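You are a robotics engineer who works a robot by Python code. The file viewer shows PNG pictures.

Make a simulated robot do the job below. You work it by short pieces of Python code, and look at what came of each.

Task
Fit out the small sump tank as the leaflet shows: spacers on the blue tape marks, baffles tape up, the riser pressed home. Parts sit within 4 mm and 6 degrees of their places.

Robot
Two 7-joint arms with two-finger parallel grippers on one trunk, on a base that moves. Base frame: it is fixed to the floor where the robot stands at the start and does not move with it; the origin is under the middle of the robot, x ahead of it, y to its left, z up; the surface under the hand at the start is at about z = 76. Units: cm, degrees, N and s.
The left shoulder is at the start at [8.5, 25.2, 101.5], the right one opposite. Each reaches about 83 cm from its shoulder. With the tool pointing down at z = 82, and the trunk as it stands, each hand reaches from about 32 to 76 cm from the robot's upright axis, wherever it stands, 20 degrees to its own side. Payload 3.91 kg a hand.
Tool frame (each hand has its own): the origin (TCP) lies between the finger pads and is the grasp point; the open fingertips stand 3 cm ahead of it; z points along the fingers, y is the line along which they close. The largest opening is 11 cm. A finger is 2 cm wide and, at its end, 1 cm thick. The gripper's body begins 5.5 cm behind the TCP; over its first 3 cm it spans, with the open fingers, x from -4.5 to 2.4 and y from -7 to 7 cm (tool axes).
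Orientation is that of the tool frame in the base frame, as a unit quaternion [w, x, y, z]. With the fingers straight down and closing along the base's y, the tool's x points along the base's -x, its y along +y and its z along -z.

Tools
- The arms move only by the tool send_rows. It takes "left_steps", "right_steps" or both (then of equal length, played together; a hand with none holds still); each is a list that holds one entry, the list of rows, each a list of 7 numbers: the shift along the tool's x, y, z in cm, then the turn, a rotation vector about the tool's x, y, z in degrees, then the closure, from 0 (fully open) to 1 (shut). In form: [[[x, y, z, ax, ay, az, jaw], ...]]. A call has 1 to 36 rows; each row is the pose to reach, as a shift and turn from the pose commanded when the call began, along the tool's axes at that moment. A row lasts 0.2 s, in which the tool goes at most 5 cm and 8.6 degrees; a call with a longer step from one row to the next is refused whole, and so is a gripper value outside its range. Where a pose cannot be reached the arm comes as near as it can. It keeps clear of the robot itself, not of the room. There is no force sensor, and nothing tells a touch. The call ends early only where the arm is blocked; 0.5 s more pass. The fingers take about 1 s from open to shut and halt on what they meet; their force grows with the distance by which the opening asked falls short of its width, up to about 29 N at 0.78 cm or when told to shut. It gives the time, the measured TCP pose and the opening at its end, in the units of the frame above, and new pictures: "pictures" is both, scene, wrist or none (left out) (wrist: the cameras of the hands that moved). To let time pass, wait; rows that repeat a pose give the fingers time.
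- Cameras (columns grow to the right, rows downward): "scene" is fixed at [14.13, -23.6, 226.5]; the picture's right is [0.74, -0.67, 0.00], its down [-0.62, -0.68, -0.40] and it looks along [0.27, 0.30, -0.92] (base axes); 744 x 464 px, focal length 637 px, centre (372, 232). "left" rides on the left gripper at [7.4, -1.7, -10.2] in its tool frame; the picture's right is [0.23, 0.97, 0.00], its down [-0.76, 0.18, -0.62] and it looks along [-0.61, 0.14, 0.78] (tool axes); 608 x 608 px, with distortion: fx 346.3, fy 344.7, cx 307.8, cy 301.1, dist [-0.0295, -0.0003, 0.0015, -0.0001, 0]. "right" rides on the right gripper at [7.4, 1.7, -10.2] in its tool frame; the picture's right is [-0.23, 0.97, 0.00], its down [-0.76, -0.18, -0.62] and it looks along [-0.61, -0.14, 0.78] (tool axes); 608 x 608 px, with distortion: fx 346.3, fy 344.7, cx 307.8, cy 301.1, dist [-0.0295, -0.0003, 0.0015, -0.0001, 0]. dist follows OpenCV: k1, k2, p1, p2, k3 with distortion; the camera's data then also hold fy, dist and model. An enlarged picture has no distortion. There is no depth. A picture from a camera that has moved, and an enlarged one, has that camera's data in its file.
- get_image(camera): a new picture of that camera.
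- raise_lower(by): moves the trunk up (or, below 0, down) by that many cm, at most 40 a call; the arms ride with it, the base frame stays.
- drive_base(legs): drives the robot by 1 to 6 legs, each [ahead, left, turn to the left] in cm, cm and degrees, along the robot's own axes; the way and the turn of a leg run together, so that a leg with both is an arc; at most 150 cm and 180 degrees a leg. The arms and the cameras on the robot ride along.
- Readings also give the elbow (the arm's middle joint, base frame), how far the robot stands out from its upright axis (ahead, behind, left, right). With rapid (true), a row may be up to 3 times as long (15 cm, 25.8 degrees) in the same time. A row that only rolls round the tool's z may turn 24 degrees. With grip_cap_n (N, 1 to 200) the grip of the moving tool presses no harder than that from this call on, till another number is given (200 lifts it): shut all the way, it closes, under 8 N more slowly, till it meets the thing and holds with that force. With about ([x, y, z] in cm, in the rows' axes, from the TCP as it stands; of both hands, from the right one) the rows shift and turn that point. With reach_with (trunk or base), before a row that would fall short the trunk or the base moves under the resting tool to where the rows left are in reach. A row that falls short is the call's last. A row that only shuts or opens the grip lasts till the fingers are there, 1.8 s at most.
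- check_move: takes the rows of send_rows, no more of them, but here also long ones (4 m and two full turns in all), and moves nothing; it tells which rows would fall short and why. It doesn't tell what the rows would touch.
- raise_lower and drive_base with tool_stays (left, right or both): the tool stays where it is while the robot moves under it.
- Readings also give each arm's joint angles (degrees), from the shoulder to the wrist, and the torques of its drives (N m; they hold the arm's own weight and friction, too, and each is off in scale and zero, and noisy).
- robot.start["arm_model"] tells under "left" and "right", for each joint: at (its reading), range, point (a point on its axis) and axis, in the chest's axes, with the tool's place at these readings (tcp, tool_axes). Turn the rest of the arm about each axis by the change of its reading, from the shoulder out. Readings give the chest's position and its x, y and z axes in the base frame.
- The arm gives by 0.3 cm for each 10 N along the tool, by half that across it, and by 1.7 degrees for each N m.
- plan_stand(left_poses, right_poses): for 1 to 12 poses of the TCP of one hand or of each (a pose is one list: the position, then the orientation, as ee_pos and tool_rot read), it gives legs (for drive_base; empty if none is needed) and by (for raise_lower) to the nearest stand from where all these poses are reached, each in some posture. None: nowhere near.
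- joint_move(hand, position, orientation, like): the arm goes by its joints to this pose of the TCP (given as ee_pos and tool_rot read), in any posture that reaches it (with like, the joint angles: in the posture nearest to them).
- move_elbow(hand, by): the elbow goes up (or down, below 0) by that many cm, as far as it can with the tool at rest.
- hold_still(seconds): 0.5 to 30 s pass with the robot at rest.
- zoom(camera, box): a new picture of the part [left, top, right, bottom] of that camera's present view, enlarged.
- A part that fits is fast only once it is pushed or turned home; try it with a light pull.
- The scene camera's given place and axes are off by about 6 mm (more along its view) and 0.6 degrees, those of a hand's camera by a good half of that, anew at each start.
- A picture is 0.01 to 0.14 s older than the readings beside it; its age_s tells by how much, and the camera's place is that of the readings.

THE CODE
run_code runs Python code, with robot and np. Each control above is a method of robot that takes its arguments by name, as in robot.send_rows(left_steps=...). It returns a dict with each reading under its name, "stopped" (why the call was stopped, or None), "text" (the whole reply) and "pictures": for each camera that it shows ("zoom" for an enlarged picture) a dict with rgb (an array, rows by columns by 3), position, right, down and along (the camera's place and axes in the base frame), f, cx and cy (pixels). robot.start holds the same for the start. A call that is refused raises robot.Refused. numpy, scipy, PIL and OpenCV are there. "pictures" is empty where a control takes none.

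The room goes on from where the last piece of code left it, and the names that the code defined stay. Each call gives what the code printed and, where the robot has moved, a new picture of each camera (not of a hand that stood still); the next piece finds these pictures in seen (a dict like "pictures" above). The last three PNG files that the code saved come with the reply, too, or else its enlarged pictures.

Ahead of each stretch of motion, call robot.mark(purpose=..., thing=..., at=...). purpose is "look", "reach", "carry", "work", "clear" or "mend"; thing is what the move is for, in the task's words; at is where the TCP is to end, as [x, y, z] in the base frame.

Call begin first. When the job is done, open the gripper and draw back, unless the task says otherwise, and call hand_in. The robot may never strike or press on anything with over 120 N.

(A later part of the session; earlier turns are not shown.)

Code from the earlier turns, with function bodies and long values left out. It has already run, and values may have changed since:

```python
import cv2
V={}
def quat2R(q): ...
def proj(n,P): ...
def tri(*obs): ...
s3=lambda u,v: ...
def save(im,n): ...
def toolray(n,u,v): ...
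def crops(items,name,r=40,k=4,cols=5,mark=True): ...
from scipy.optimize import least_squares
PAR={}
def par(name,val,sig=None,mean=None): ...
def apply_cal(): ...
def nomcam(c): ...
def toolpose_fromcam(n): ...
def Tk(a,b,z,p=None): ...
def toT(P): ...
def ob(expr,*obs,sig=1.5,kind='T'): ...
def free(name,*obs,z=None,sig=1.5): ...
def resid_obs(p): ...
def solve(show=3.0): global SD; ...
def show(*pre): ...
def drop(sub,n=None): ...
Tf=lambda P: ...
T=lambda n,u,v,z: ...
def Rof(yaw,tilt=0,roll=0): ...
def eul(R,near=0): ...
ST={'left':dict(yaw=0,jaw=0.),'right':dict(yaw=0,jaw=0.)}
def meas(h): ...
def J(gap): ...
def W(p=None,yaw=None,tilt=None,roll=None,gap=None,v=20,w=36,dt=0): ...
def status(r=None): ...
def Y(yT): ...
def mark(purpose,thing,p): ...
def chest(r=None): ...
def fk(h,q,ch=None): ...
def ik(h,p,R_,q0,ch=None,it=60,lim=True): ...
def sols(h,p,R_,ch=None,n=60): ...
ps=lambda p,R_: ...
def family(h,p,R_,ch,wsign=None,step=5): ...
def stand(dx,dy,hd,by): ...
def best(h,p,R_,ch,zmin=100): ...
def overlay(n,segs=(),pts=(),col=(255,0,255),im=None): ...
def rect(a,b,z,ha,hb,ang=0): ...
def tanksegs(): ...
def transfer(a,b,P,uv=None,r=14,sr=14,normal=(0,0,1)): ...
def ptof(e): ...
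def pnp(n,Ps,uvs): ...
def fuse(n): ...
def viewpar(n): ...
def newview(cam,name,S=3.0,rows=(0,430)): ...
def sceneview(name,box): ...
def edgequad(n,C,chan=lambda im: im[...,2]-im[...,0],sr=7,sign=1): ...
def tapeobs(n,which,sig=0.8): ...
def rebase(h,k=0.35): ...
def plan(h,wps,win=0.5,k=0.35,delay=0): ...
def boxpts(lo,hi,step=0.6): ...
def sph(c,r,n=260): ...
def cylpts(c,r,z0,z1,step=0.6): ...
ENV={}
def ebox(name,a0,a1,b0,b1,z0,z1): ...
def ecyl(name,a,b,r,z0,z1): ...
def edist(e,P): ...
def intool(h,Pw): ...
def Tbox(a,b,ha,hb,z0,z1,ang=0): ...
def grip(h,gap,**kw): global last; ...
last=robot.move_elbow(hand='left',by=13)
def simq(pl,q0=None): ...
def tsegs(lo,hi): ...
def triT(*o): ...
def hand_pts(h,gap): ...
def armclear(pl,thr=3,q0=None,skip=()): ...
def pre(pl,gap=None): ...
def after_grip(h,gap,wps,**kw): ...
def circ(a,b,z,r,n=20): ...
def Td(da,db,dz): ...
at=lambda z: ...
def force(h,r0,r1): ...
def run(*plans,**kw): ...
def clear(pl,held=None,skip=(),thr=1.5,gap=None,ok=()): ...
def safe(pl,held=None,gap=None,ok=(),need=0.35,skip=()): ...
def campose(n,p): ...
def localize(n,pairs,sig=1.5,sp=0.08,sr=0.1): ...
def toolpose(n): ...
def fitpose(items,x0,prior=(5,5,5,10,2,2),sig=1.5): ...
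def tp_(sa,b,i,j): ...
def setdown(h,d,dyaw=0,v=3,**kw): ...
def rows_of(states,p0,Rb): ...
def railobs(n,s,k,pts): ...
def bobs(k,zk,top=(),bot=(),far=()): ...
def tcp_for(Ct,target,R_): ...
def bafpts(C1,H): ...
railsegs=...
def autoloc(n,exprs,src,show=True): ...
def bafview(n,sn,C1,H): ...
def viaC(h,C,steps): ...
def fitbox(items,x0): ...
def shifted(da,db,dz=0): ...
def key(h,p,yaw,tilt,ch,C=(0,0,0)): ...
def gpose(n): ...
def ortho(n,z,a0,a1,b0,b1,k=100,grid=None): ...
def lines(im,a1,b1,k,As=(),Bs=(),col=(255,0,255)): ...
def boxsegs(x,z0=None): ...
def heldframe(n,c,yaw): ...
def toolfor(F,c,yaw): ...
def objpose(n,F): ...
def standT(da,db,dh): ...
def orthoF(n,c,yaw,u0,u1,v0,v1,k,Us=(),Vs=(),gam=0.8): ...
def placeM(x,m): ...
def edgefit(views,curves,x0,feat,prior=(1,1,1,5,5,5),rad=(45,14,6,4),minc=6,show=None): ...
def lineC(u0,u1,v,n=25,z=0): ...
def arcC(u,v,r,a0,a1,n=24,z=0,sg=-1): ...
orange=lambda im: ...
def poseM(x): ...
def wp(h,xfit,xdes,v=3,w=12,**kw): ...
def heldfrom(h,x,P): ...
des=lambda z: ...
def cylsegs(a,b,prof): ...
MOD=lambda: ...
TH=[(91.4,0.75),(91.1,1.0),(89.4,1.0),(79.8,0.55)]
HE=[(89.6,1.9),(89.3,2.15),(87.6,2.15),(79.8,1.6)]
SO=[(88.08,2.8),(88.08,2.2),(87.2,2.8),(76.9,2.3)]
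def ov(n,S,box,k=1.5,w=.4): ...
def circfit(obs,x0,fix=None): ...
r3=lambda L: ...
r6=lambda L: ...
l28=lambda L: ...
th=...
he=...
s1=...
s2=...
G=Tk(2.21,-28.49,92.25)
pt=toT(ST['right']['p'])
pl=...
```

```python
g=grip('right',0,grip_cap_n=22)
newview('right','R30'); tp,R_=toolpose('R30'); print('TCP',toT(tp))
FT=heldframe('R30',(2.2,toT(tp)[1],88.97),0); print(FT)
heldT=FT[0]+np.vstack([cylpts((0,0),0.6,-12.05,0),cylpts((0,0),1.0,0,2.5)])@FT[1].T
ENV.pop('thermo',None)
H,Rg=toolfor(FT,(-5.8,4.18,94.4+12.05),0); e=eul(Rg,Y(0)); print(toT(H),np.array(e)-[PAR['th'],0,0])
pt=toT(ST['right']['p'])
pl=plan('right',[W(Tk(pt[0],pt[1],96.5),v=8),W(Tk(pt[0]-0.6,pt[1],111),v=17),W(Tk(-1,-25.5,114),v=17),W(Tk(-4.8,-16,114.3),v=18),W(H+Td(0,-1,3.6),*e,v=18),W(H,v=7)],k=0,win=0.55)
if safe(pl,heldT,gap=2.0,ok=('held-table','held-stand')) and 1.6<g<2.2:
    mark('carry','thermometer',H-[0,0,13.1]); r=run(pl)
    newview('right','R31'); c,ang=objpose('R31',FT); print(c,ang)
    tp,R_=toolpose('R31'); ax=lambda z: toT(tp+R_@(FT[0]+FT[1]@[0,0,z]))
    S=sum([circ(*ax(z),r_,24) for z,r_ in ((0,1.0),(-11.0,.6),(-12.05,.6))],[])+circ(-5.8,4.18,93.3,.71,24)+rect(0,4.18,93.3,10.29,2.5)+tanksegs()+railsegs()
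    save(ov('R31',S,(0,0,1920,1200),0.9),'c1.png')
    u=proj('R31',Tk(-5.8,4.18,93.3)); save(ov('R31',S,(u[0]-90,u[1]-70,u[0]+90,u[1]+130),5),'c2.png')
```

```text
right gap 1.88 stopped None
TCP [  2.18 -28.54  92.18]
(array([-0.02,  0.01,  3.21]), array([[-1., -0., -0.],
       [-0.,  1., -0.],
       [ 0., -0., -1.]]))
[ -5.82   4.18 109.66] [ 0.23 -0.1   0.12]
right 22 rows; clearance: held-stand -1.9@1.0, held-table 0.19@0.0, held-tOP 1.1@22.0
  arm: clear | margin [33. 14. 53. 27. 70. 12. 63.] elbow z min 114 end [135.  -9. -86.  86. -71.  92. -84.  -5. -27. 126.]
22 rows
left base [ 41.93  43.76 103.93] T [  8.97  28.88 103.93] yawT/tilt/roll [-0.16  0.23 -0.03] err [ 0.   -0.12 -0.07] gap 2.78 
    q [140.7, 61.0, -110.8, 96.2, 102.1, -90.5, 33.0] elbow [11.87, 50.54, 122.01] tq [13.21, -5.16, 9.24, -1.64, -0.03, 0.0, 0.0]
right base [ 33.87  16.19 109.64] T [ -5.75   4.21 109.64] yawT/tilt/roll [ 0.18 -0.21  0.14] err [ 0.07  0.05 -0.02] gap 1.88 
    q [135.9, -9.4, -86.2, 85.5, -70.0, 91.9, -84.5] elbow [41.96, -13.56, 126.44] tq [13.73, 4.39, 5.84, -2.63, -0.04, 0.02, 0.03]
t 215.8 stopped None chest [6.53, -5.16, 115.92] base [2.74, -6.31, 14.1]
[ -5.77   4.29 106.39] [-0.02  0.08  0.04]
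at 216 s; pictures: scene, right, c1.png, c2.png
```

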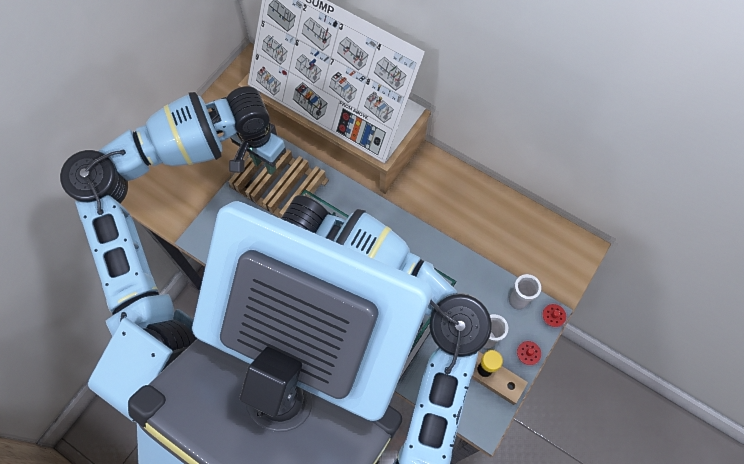

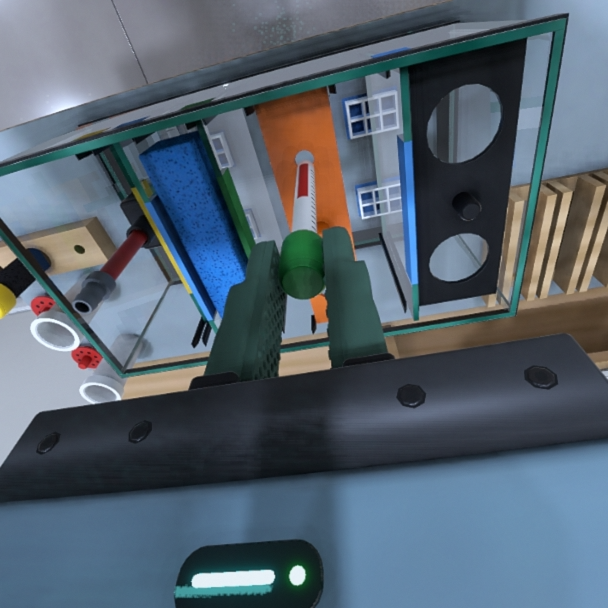

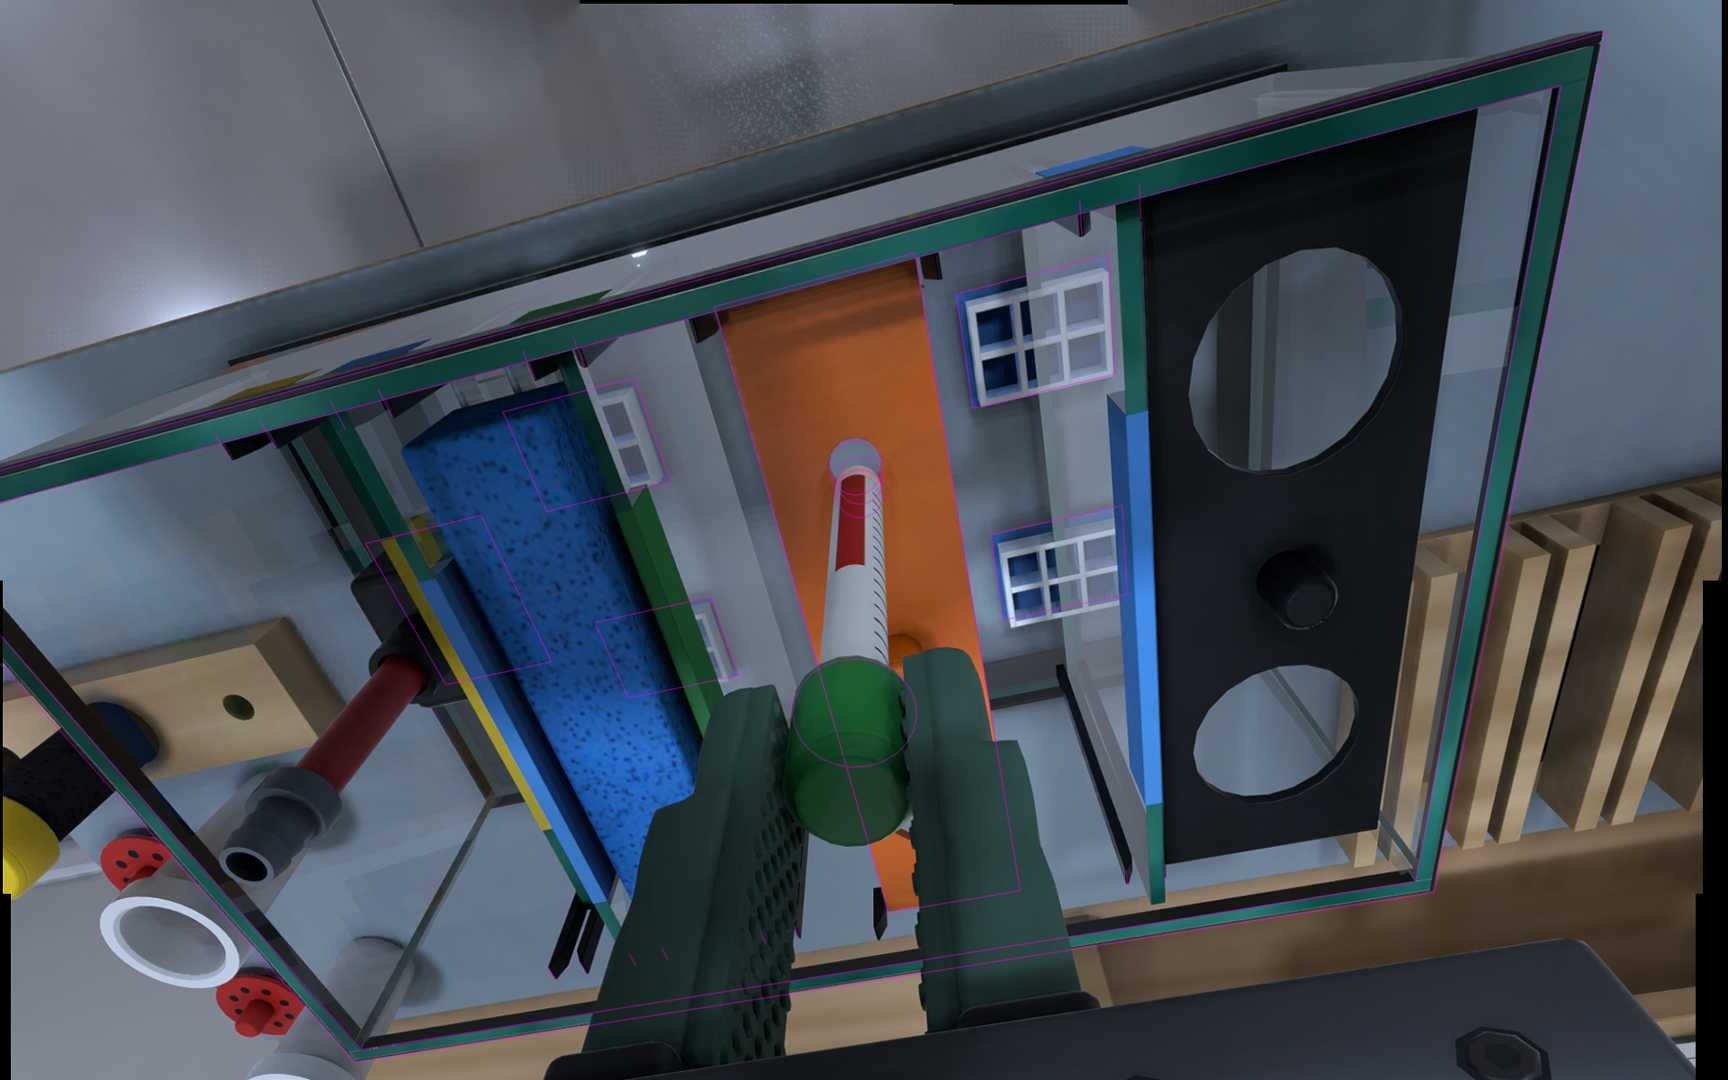

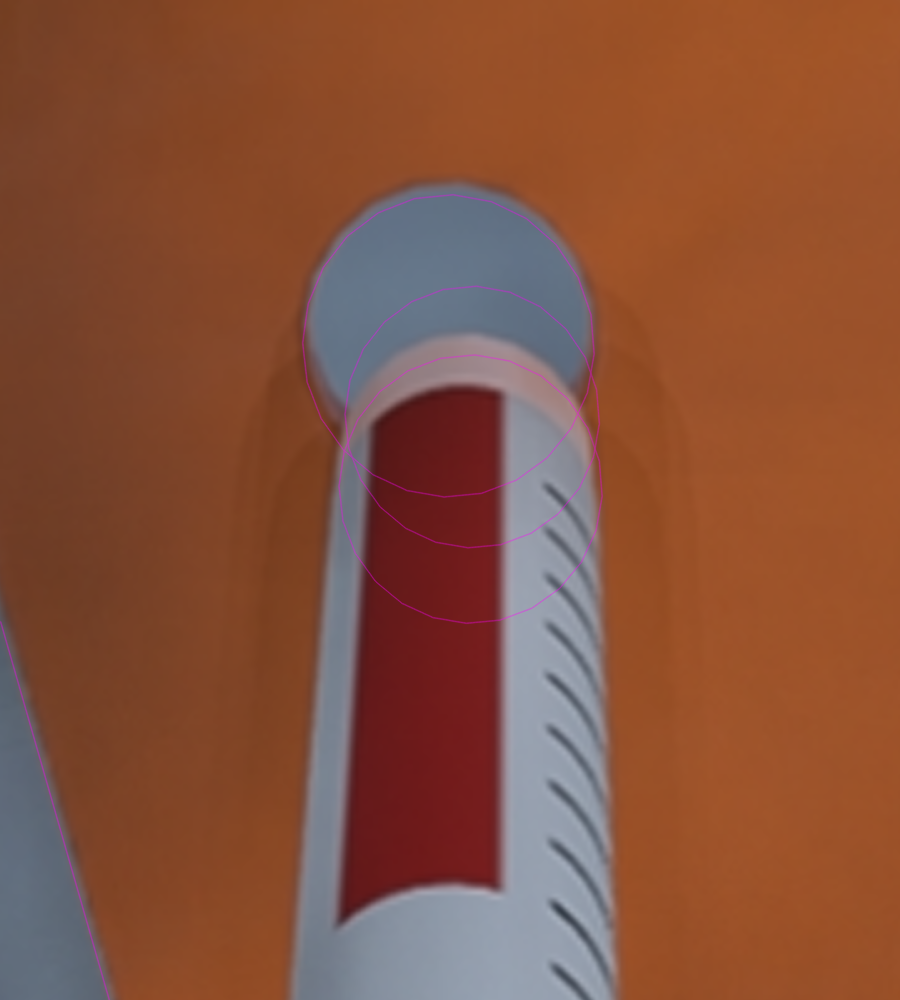

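```python
save(np.hstack([V[n]['rgb'][480:980,860:1060] for n in ('R30','R31')]).repeat(2,0).repeat(2,1),'c2.png')
p=ST['right']['p']; r0=last; d=np.array([-0.08,-0.10])
pl=plan('right',[W(p+Td(*d,-0.6),v=2),W(p+Td(*d,-2.3),v=2.5),W(p+Td(*d,-11.9),v=9),W(p+Td(*d,-13.08),v=3)],k=0,win=0.35)
if safe(pl,heldT,gap=2.0,ok=('held-tOP','fing-tOP')):
    r=run(pl); print(force('right',r0,r))
    newview('right','R32'); c,ang=objpose('R32',FT); print(c,ang)
    S=circ(*c,1.0,24)+rect(0,4.18,93.3,10.29,2.5)+circ(5.59,4.18,93.3,1.8)+tanksegs()+railsegs()
    save(ov('R32',S,(0,0,1920,1200),0.9),'c1.png')
```

```text
right 14 rows; clearance: held-tOP -0.19@5.0, fing-tOP 0.27@14.0
  arm: clear | margin [34. 13. 49. 53. 84. 23. 88.] elbow z min 120 end [125. -10. -98.  91. -80.  81. -81.  -4. -26. 120.]
14 rows
left base [ 41.98  43.65 104.01] T [  8.99  28.76 104.01] yawT/tilt/roll [-0.16  0.23 -0.03] err [ 0.05 -0.23  0.01] gap 2.78 
    q [140.1, 60.9, -111.0, 96.2, 102.0, -90.1, 33.0] elbow [12.3, 51.01, 122.33] tq [13.09, -4.59, 9.2, -1.69, -0.06, 0.02, -0.02]
right base [33.81 15.95 96.85] T [-5.86  3.99 96.85] yawT/tilt/roll [ 0.18 -0.11  0.01] err [ 0.06 -0.07  0.27] gap 1.88 
    q [124.6, -9.7, -97.7, 91.2, -80.9, 80.6, -80.9] elbow [43.32, -13.01, 120.49] tq [11.7, 1.15, 4.3, -0.94, -0.05, -0.27, -0.12]
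t 218.8 stopped None chest [6.46, -5.09, 116.28] base [2.74, -6.32, 14.1]
[-4.53  1.62 -6.42]
[-5.86  4.05 93.61] [0.02 0.05 0.11]
at 219 s; pictures: scene, right, c2.png, c1.png
```

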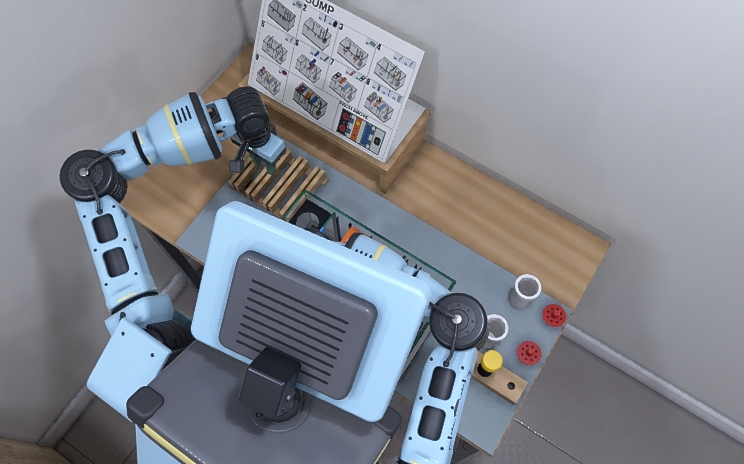

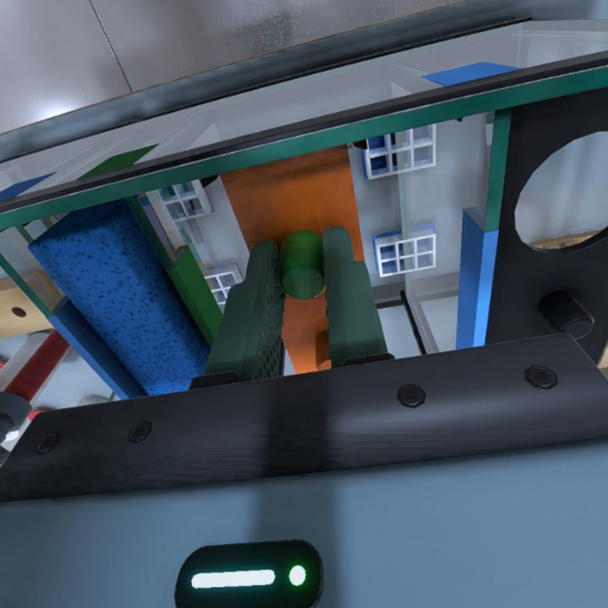

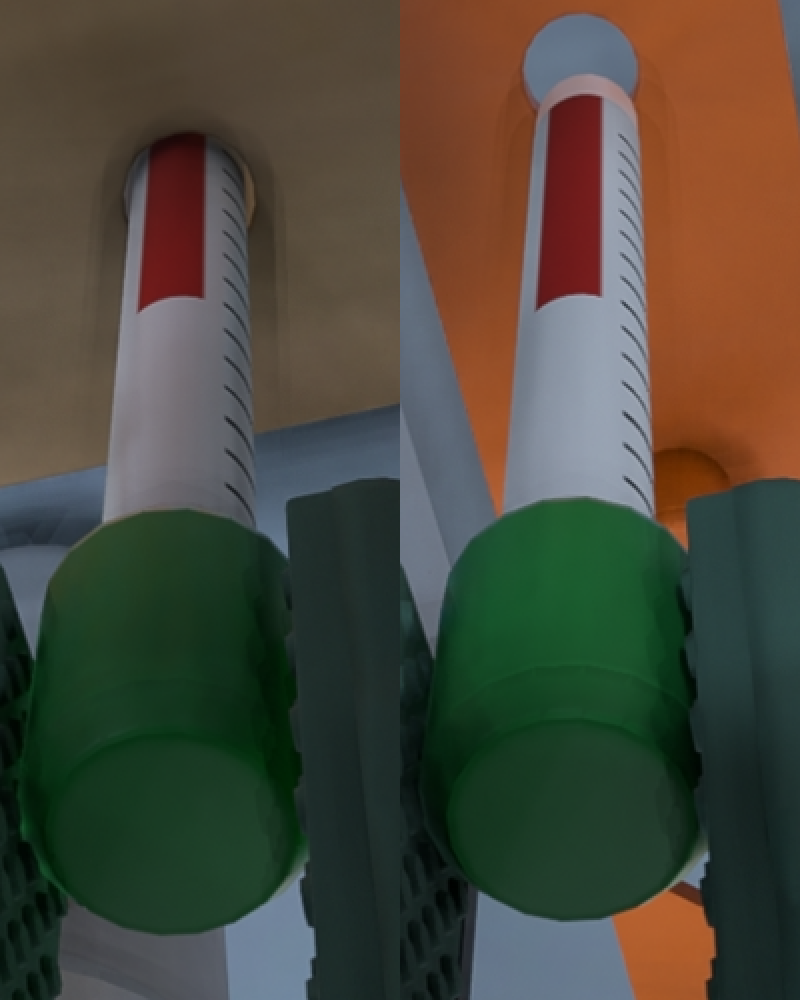

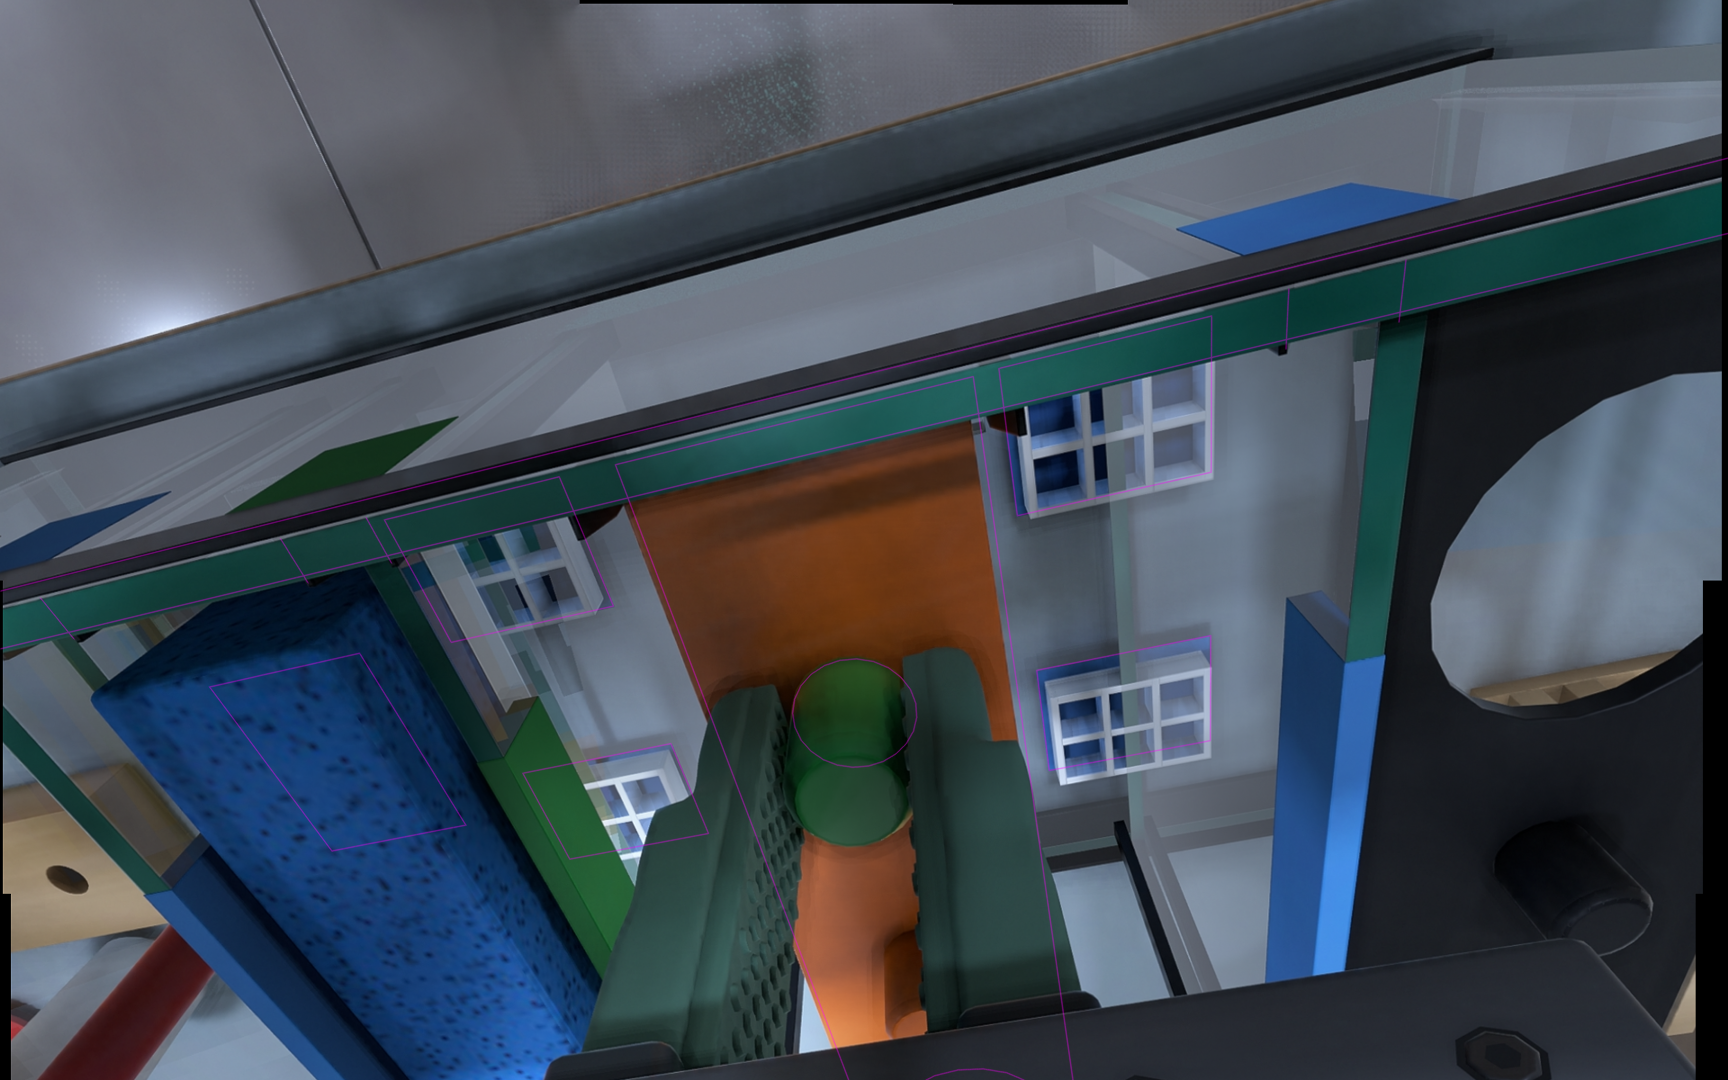

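```python
ecyl('tTH',-5.85,4.1,1.03,93.3,95.9)
G=Tk(2.23,-35.2,91.35); pt=toT(ST['right']['p']); j0=ST['right']['jaw']; ST['right']['jaw']=J(3.3)
pl=plan('right',[W(Tk(pt[0],pt[1],101.8),v=12),W(Tk(-4,-5,104),Y(0),0,0,v=20),W(Tk(2,-32,103),gap=6.2,v=23),W(Tk(2.23,-35.2,98),v=16),W(G,v=11)],k=0,win=0.55); ST['right']['jaw']=j0
if safe(pl,ok=('fing-tOP',)):
    mark('clear','thermometer',Tk(pt[0],pt[1],101.8)); grip('right',3.3)
    newview('right','R33')
    mark('reach','heater',G); r=run(pl,grip_cap_n=200)
    newview('right','R34'); tp,R_=toolpose('R34'); print('TCP',toT(tp))
    S=cylsegs(2.23,-35.2,[(90.19,1.97),(88,2.2),(79.8,1.65)])+cylsegs(9.28,-32.17,[(88.3,2.95)])+tanksegs()
    save(ov('R34',S,(300,100,1500,1200),1.3),'c1.png')
    save(np.hstack([V[n]['rgb'][500:1100,700:1250] for n in ('R32','R33')]),'c2.png')
```

```text
right 18 rows; clearance: fing-tOP 0.27@0.0, fing-tTH 0.57@2.5, fing-heater 0.85@18.0
  arm: clear | margin [40. 13. 44. 26. 71. 25. 54.] elbow z min 116 end [ 118.   55. -103.  117.  -93.   80. -118.  -15.  -60.  116.]
right gap 3.27 stopped None
18 rows
left base [ 42.    43.69 103.99] T [  9.02  28.79 103.99] yawT/tilt/roll [-0.16  0.23 -0.03] err [ 0.07 -0.19 -0.01] gap 2.78 
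    q [140.4, 61.0, -110.9, 96.2, 102.1, -90.3, 33.0] elbow [11.84, 50.85, 122.19] tq [12.9, -5.36, 9.05, -1.85, 0.03, 0.01, -0.05]
right base [ 51.48 -20.04  91.26] T [  2.22 -35.28  91.26] yawT/tilt/roll [-0.16 -0.13 -0.1 ] err [ 0.01 -0.08 -0.09] gap 6.18 
    q [118.3, 55.3, -102.7, 117.8, -93.4, 80.0, -117.5] elbow [41.63, -48.69, 115.74] tq [13.44, 0.45, 6.26, -0.03, -0.05, -0.01, -0.03]
t 223.3 stopped None chest [6.57, -5.27, 116.14] base [2.74, -6.31, 14.1]
TCP [  2.16 -35.12  91.21]
at 223 s; pictures: scene, right, c1.png, c2.png
```

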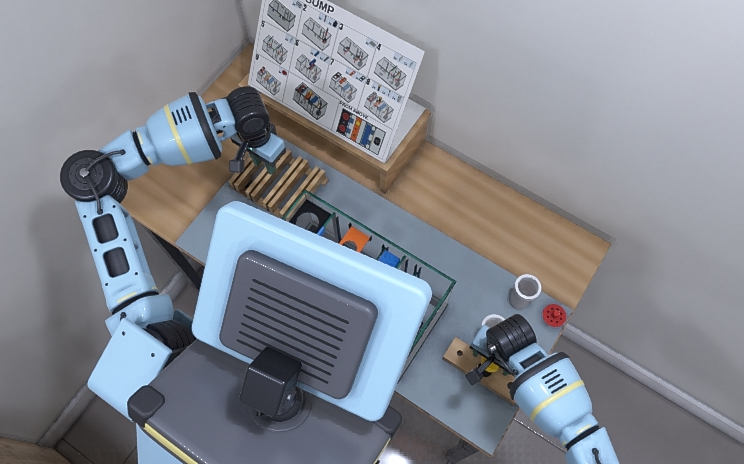

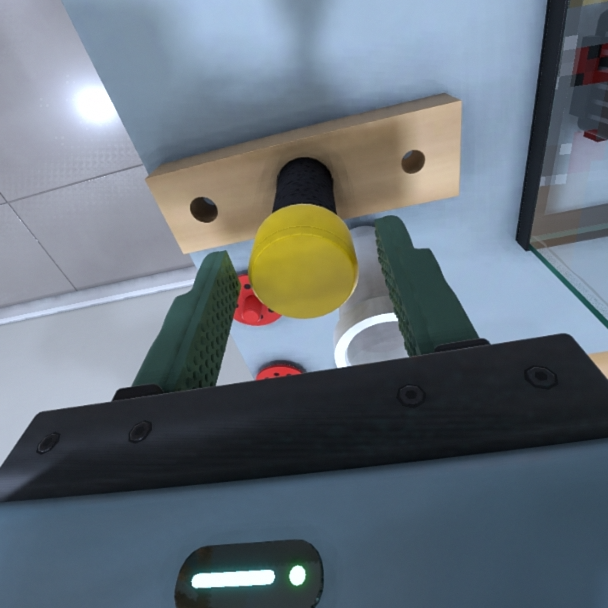

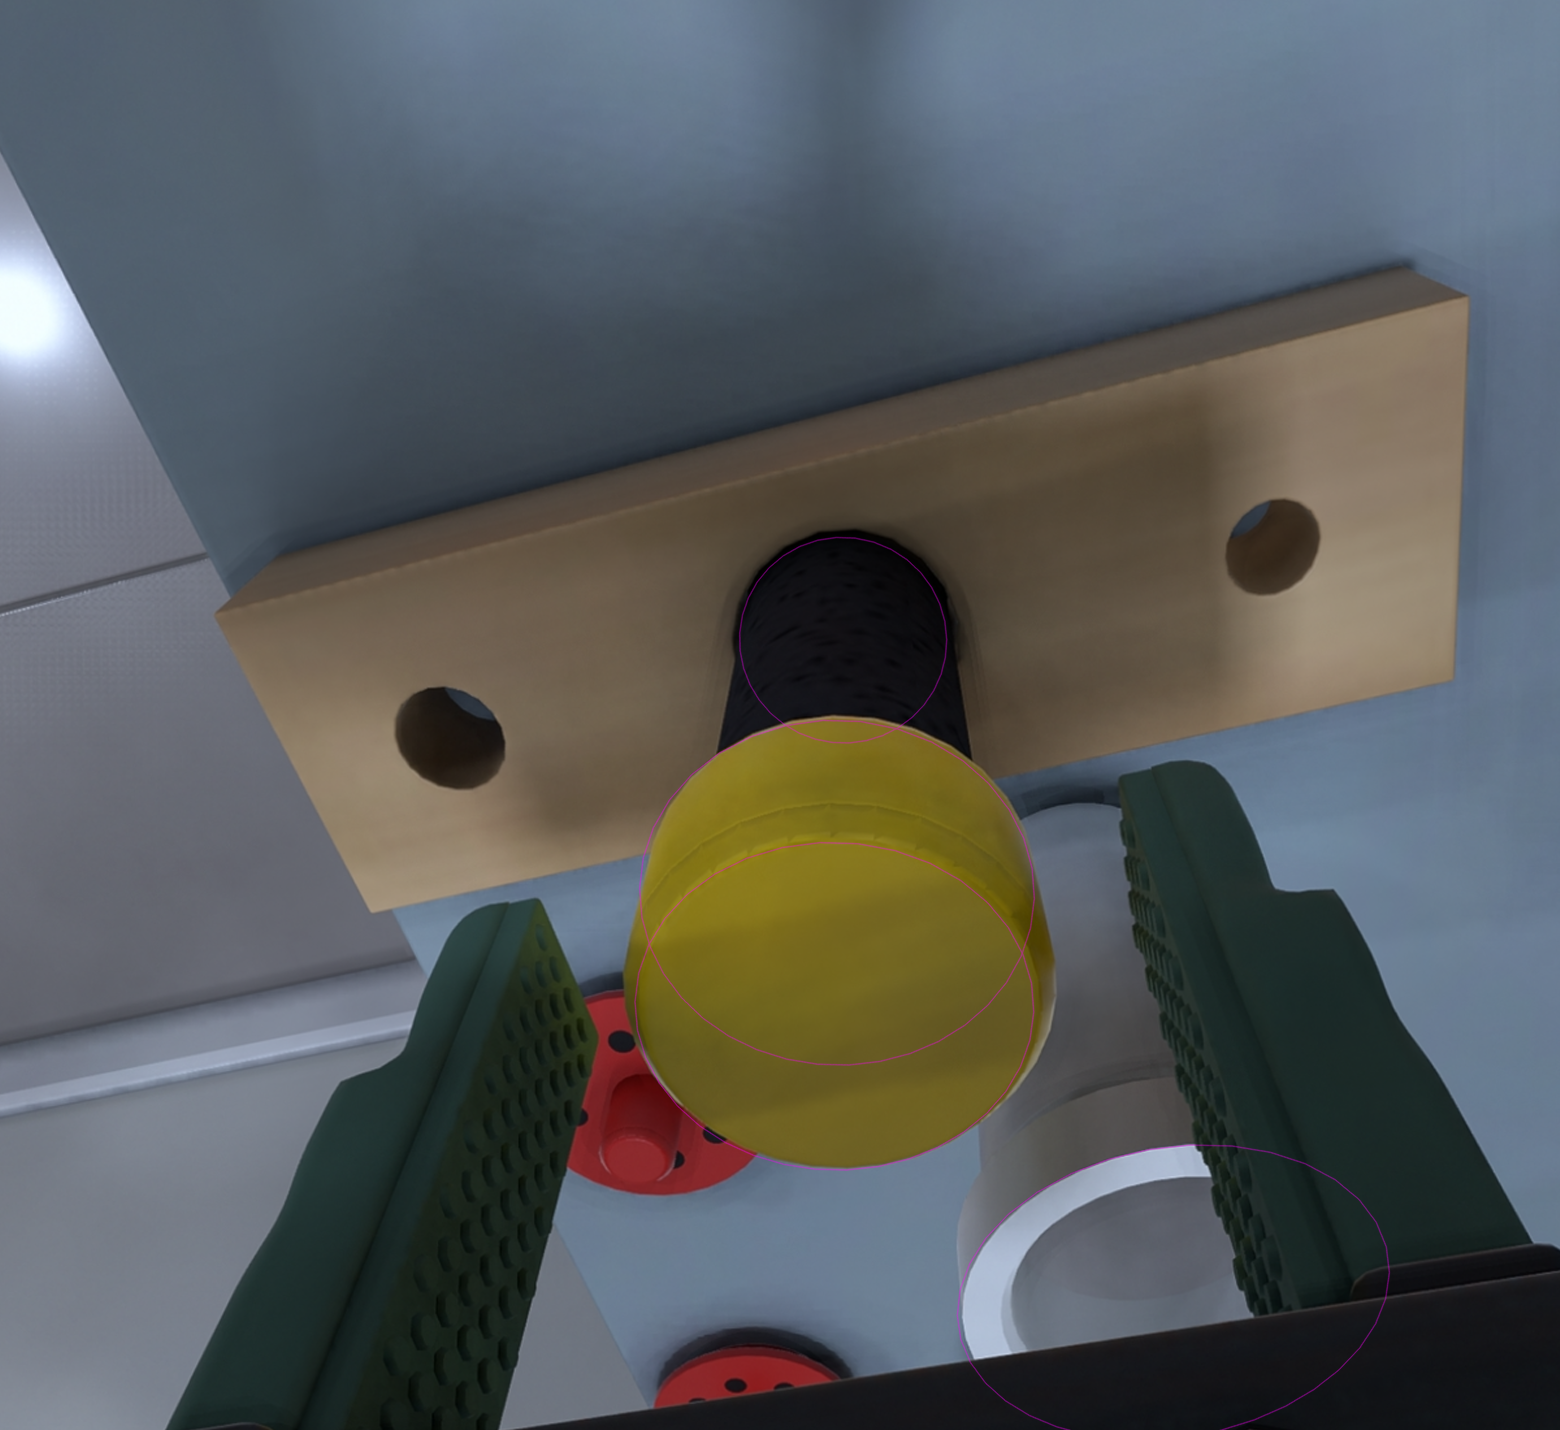

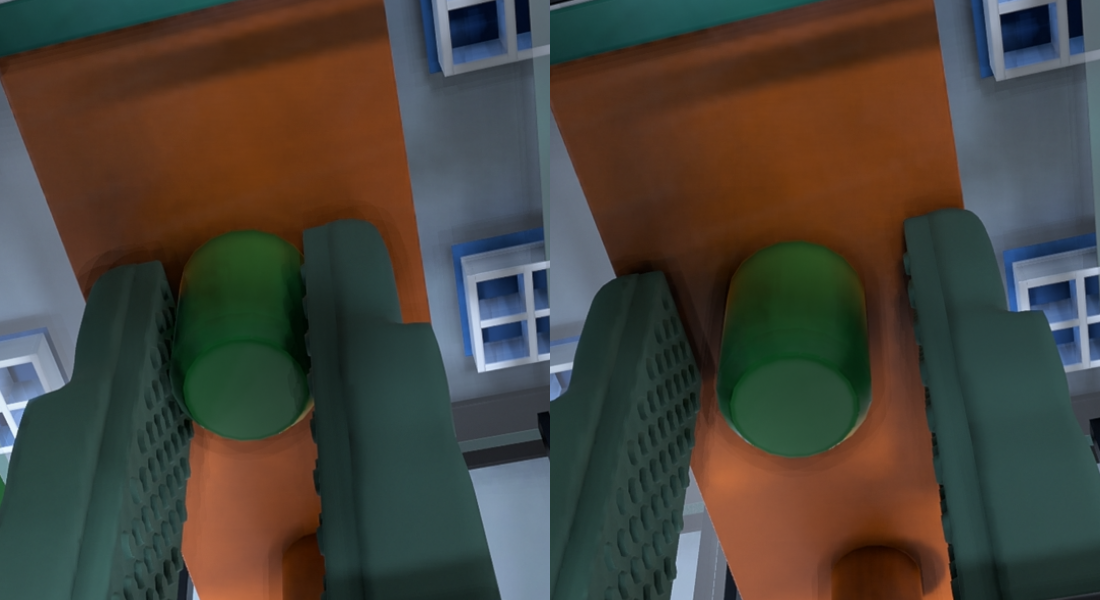

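```python
g=grip('right',0)
newview('right','R35'); tp,R_=toolpose('R35'); print('TCP',toT(tp))
FH=heldframe('R35',(2.22,toT(tp)[1],88.0),0); print(FH)
heldH=FH[0]+np.vstack([cylpts((0,0),1.68,-11.1,0),cylpts((0,0),2.2,0,2.2)])@FH[1].T
ENV.pop('heater',None)
H,Rg=toolfor(FH,(5.55,4.16,94.5+11.1),0); e=eul(Rg,Y(0)); print(toT(H),np.array(e)-[PAR['th'],0,0])
pt=toT(ST['right']['p'])
pl=plan('right',[W(Tk(pt[0],pt[1],95.8),v=8),W(Tk(pt[0]+0.8,pt[1]+3,108.5),v=17),W(Tk(4.5,-26,112.8),v=17),W(Tk(5.6,-16,113.2),v=19),W(H+Td(0,-1,3.6),*e,v=19),W(H,v=7)],k=0,win=0.55)
if safe(pl,heldH,gap=4.4,ok=('held-table','held-stand')) and 4.0<g<4.6:
    mark('carry','heater',H-[0,0,12.3]); r=run(pl)
    newview('right','R36'); c,ang=objpose('R36',FH); print(c,ang)
    tp,R_=toolpose('R36'); ax=lambda z: toT(tp+R_@(FH[0]+FH[1]@[0,0,z]))
    S=sum([circ(*ax(z),r_,36) for z,r_ in ((2.19,1.97),(0,2.2),(-10.1,1.68),(-11.1,1.68))],[])+circ(5.59,4.18,93.3,1.79,36)+rect(0,4.18,93.3,10.29,2.5)+tanksegs()+railsegs()
    save(ov('R36',S,(0,0,1920,1200),0.9),'c1.png')
    u=proj('R36',Tk(5.59,4.18,93.3)); save(ov('R36',S,(u[0]-170,u[1]-130,u[0]+170,u[1]+190),4),'c2.png')
```

```text
right gap 4.26 stopped None
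TCP [  2.15 -35.1   91.22]
(array([-0.06, -0.01,  3.22]), array([[-1.,  0., -0.],
       [ 0.,  1.,  0.],
       [ 0.,  0., -1.]]))
[  5.48   4.16 108.82] [-0.04 -0.11 -0.11]
right 22 rows; clearance: held-stand -1.86@1.0, held-table 0.22@0.0, held-tOP 1.2@22.0
  arm: clear | margin [33. 10. 44. 26. 71. 17. 54.] elbow z min 116 end [ 134.  -13.  -92.   61.  -71.   93. -106.   -6.  -25.  125.]
22 rows
left base [ 42.02  43.68 103.99] T [  9.04  28.78 103.99] yawT/tilt/roll [-0.16  0.23 -0.03] err [ 0.09 -0.2  -0.01] gap 2.78 
    q [140.2, 60.9, -111.0, 96.2, 102.0, -90.1, 33.0] elbow [11.88, 50.82, 122.33] tq [13.35, -4.55, 9.36, -1.93, -0.03, 0.02, -0.02]
right base [ 44.85  18.98 108.86] T [  5.58   4.16 108.86] yawT/tilt/roll [-0.04 -0.01 -0.11] err [0.1  0.02 0.04] gap 4.26 
    q [127.5, -13.2, -83.4, 61.1, -81.1, 98.9, -104.4] elbow [41.97, -11.49, 122.38] tq [16.94, 3.58, 5.49, -0.8, 0.03, 0.14, -0.06]
t 229.7 stopped None chest [6.58, -5.21, 116.32] base [2.74, -6.31, 14.1]
[  5.61   4.16 105.58] [ 0.02 -0.11  0.01]
at 230 s; pictures: scene, right, c1.png, c2.png
```

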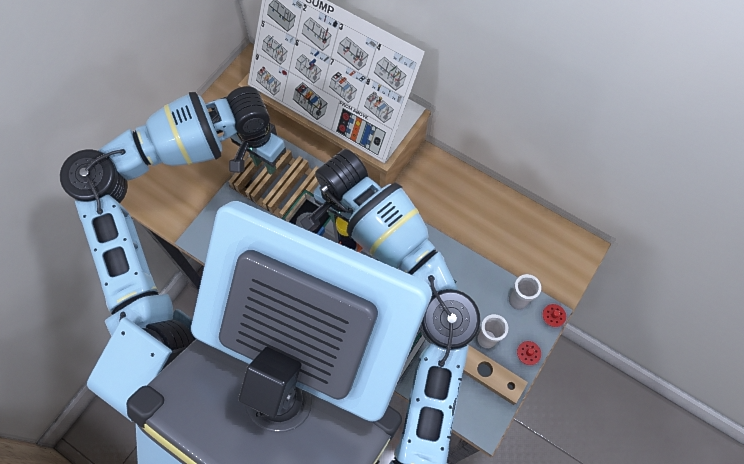

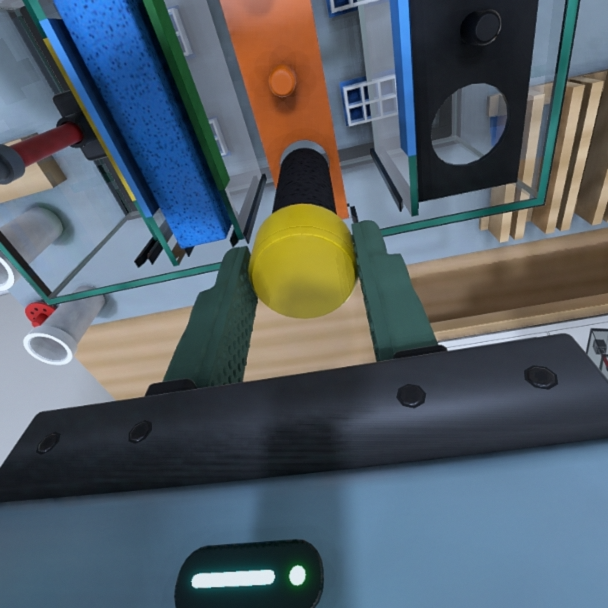

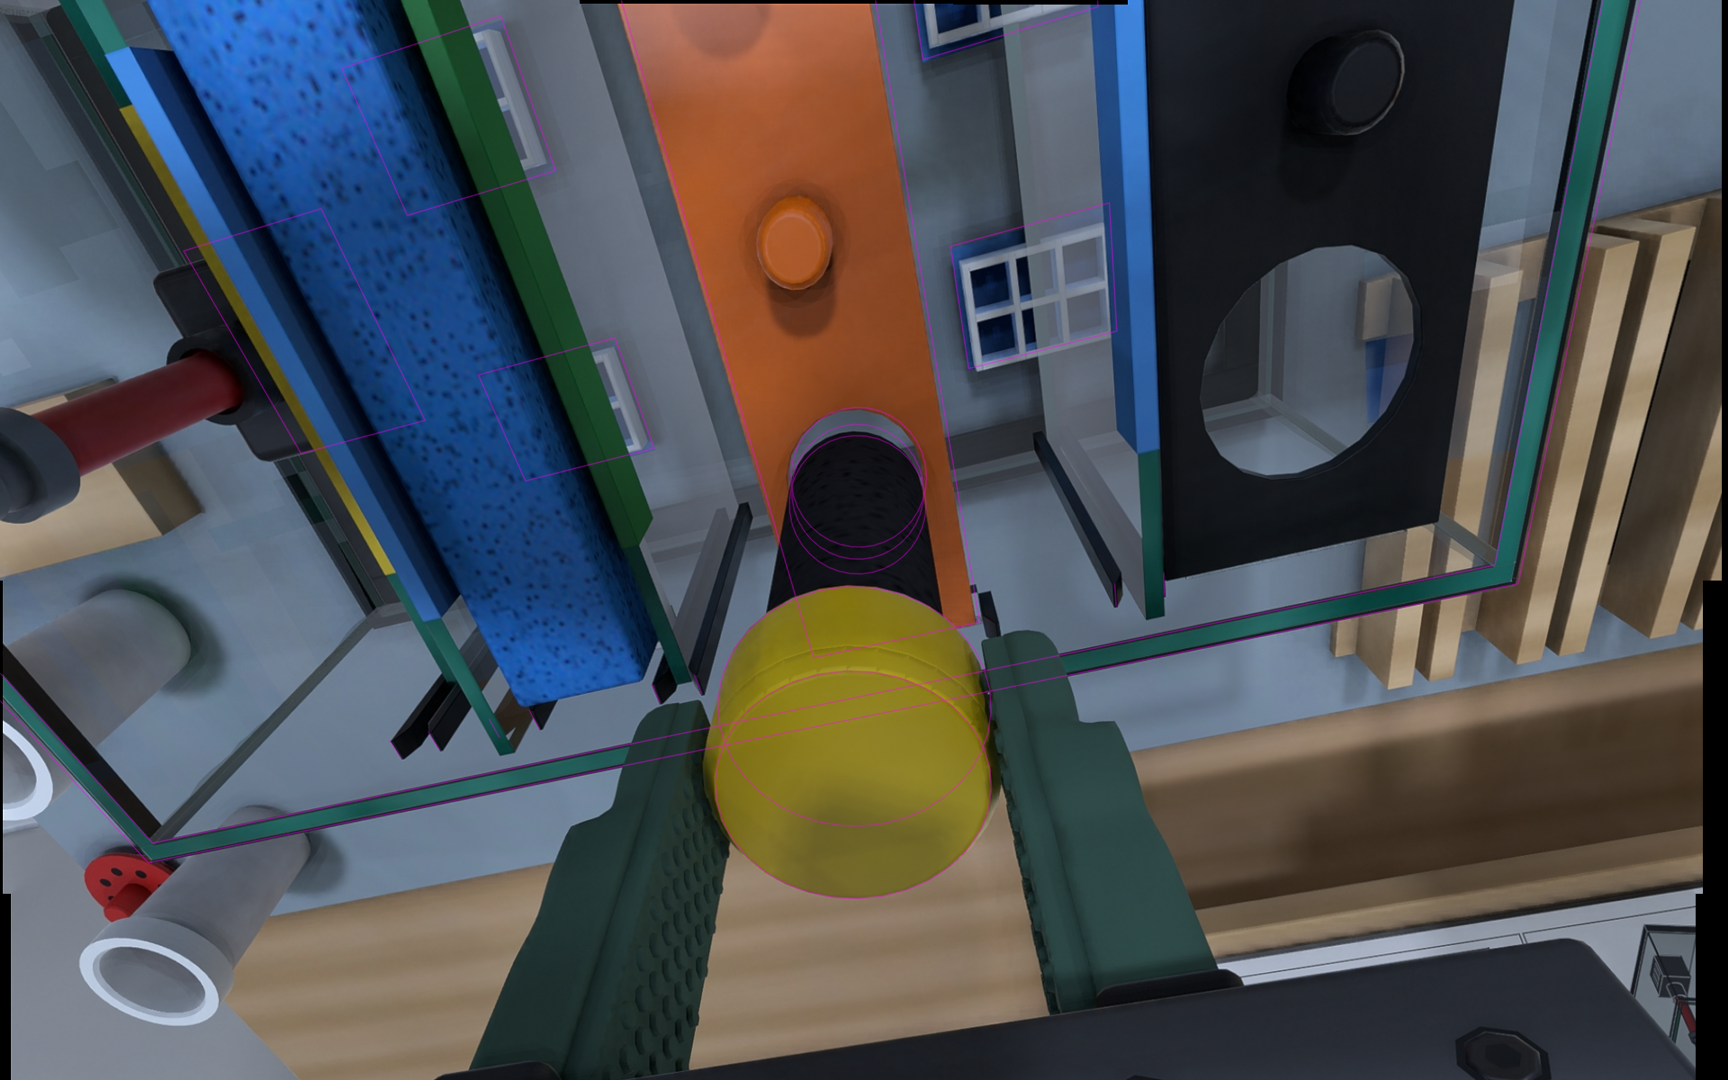

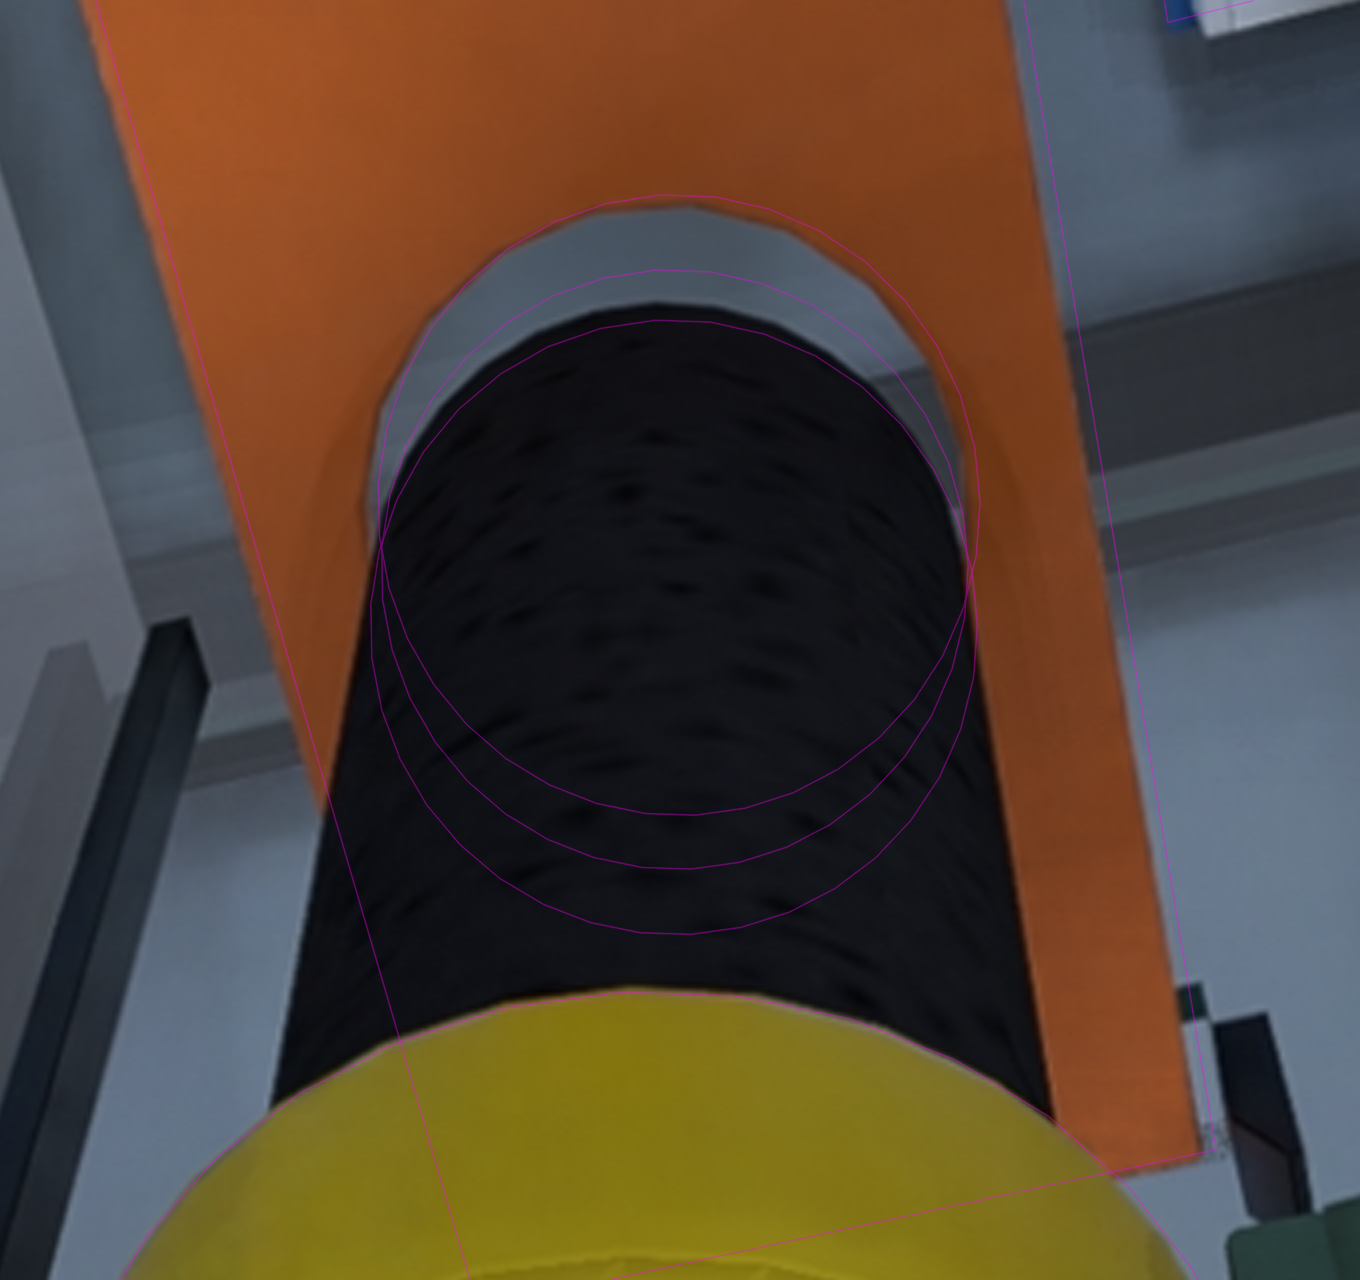

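```python
p=ST['right']['p']; r0=last; d=np.array([0.0,-0.05])
pl=plan('right',[W(p+Td(*d,-0.6),v=2.2),W(p+Td(*d,-2.3),v=2.5),W(p+Td(*d,-11.1),v=9),W(p+Td(*d,-12.25),v=3)],k=0,win=0.35)
if safe(pl,heldH,gap=4.4,ok=('held-tOP','fing-tOP')):
    r=run(pl); print(force('right',r0,r))
    newview('right','R37'); c,ang=objpose('R37',FH); print(c,ang)
    S=circ(*c,2.2,36)+rect(0,4.18,93.3,10.29,2.5)+tanksegs()+railsegs()
    save(ov('R37',S,(0,0,1920,1200),0.9),'c1.png')
```

```text
right 14 rows; clearance: held-tOP -0.2@6.0, fing-tOP 0.27@14.0
  arm: clear | margin [43. 10. 55. 60. 76. 16. 68.] elbow z min 116 end [ 116.  -12.  -92.   67.  -88.   89. -102.   -4.  -25.  116.]
14 rows
left base [ 41.97  43.67 103.99] T [  8.99  28.78 103.99] yawT/tilt/roll [-0.16  0.23 -0.03] err [ 0.04 -0.21 -0.01] gap 2.78 
    q [140.1, 60.9, -111.0, 96.2, 102.0, -90.1, 33.0] elbow [11.88, 50.82, 122.33] tq [13.06, -4.93, 9.07, -1.63, -0.04, -0.01, 0.0]
right base [44.75 19.06 96.86] T [ 5.51  4.26 96.86] yawT/tilt/roll [-0.04 -0.14 -0.21] err [-0.02  0.15  0.29] gap 4.26 
    q [116.5, -11.5, -91.3, 66.7, -88.2, 89.0, -101.9] elbow [42.98, -12.25, 116.09] tq [14.8, 0.88, 4.44, -0.14, -0.01, 0.09, -0.11]
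t 232.8 stopped None chest [6.53, -5.23, 116.33] base [2.74, -6.32, 14.1]
[-2.54  3.11 -5.01]
[ 5.55  4.2  93.6 ] [0.   0.03 0.09]
at 233 s; pictures: scene, right, c1.png
```

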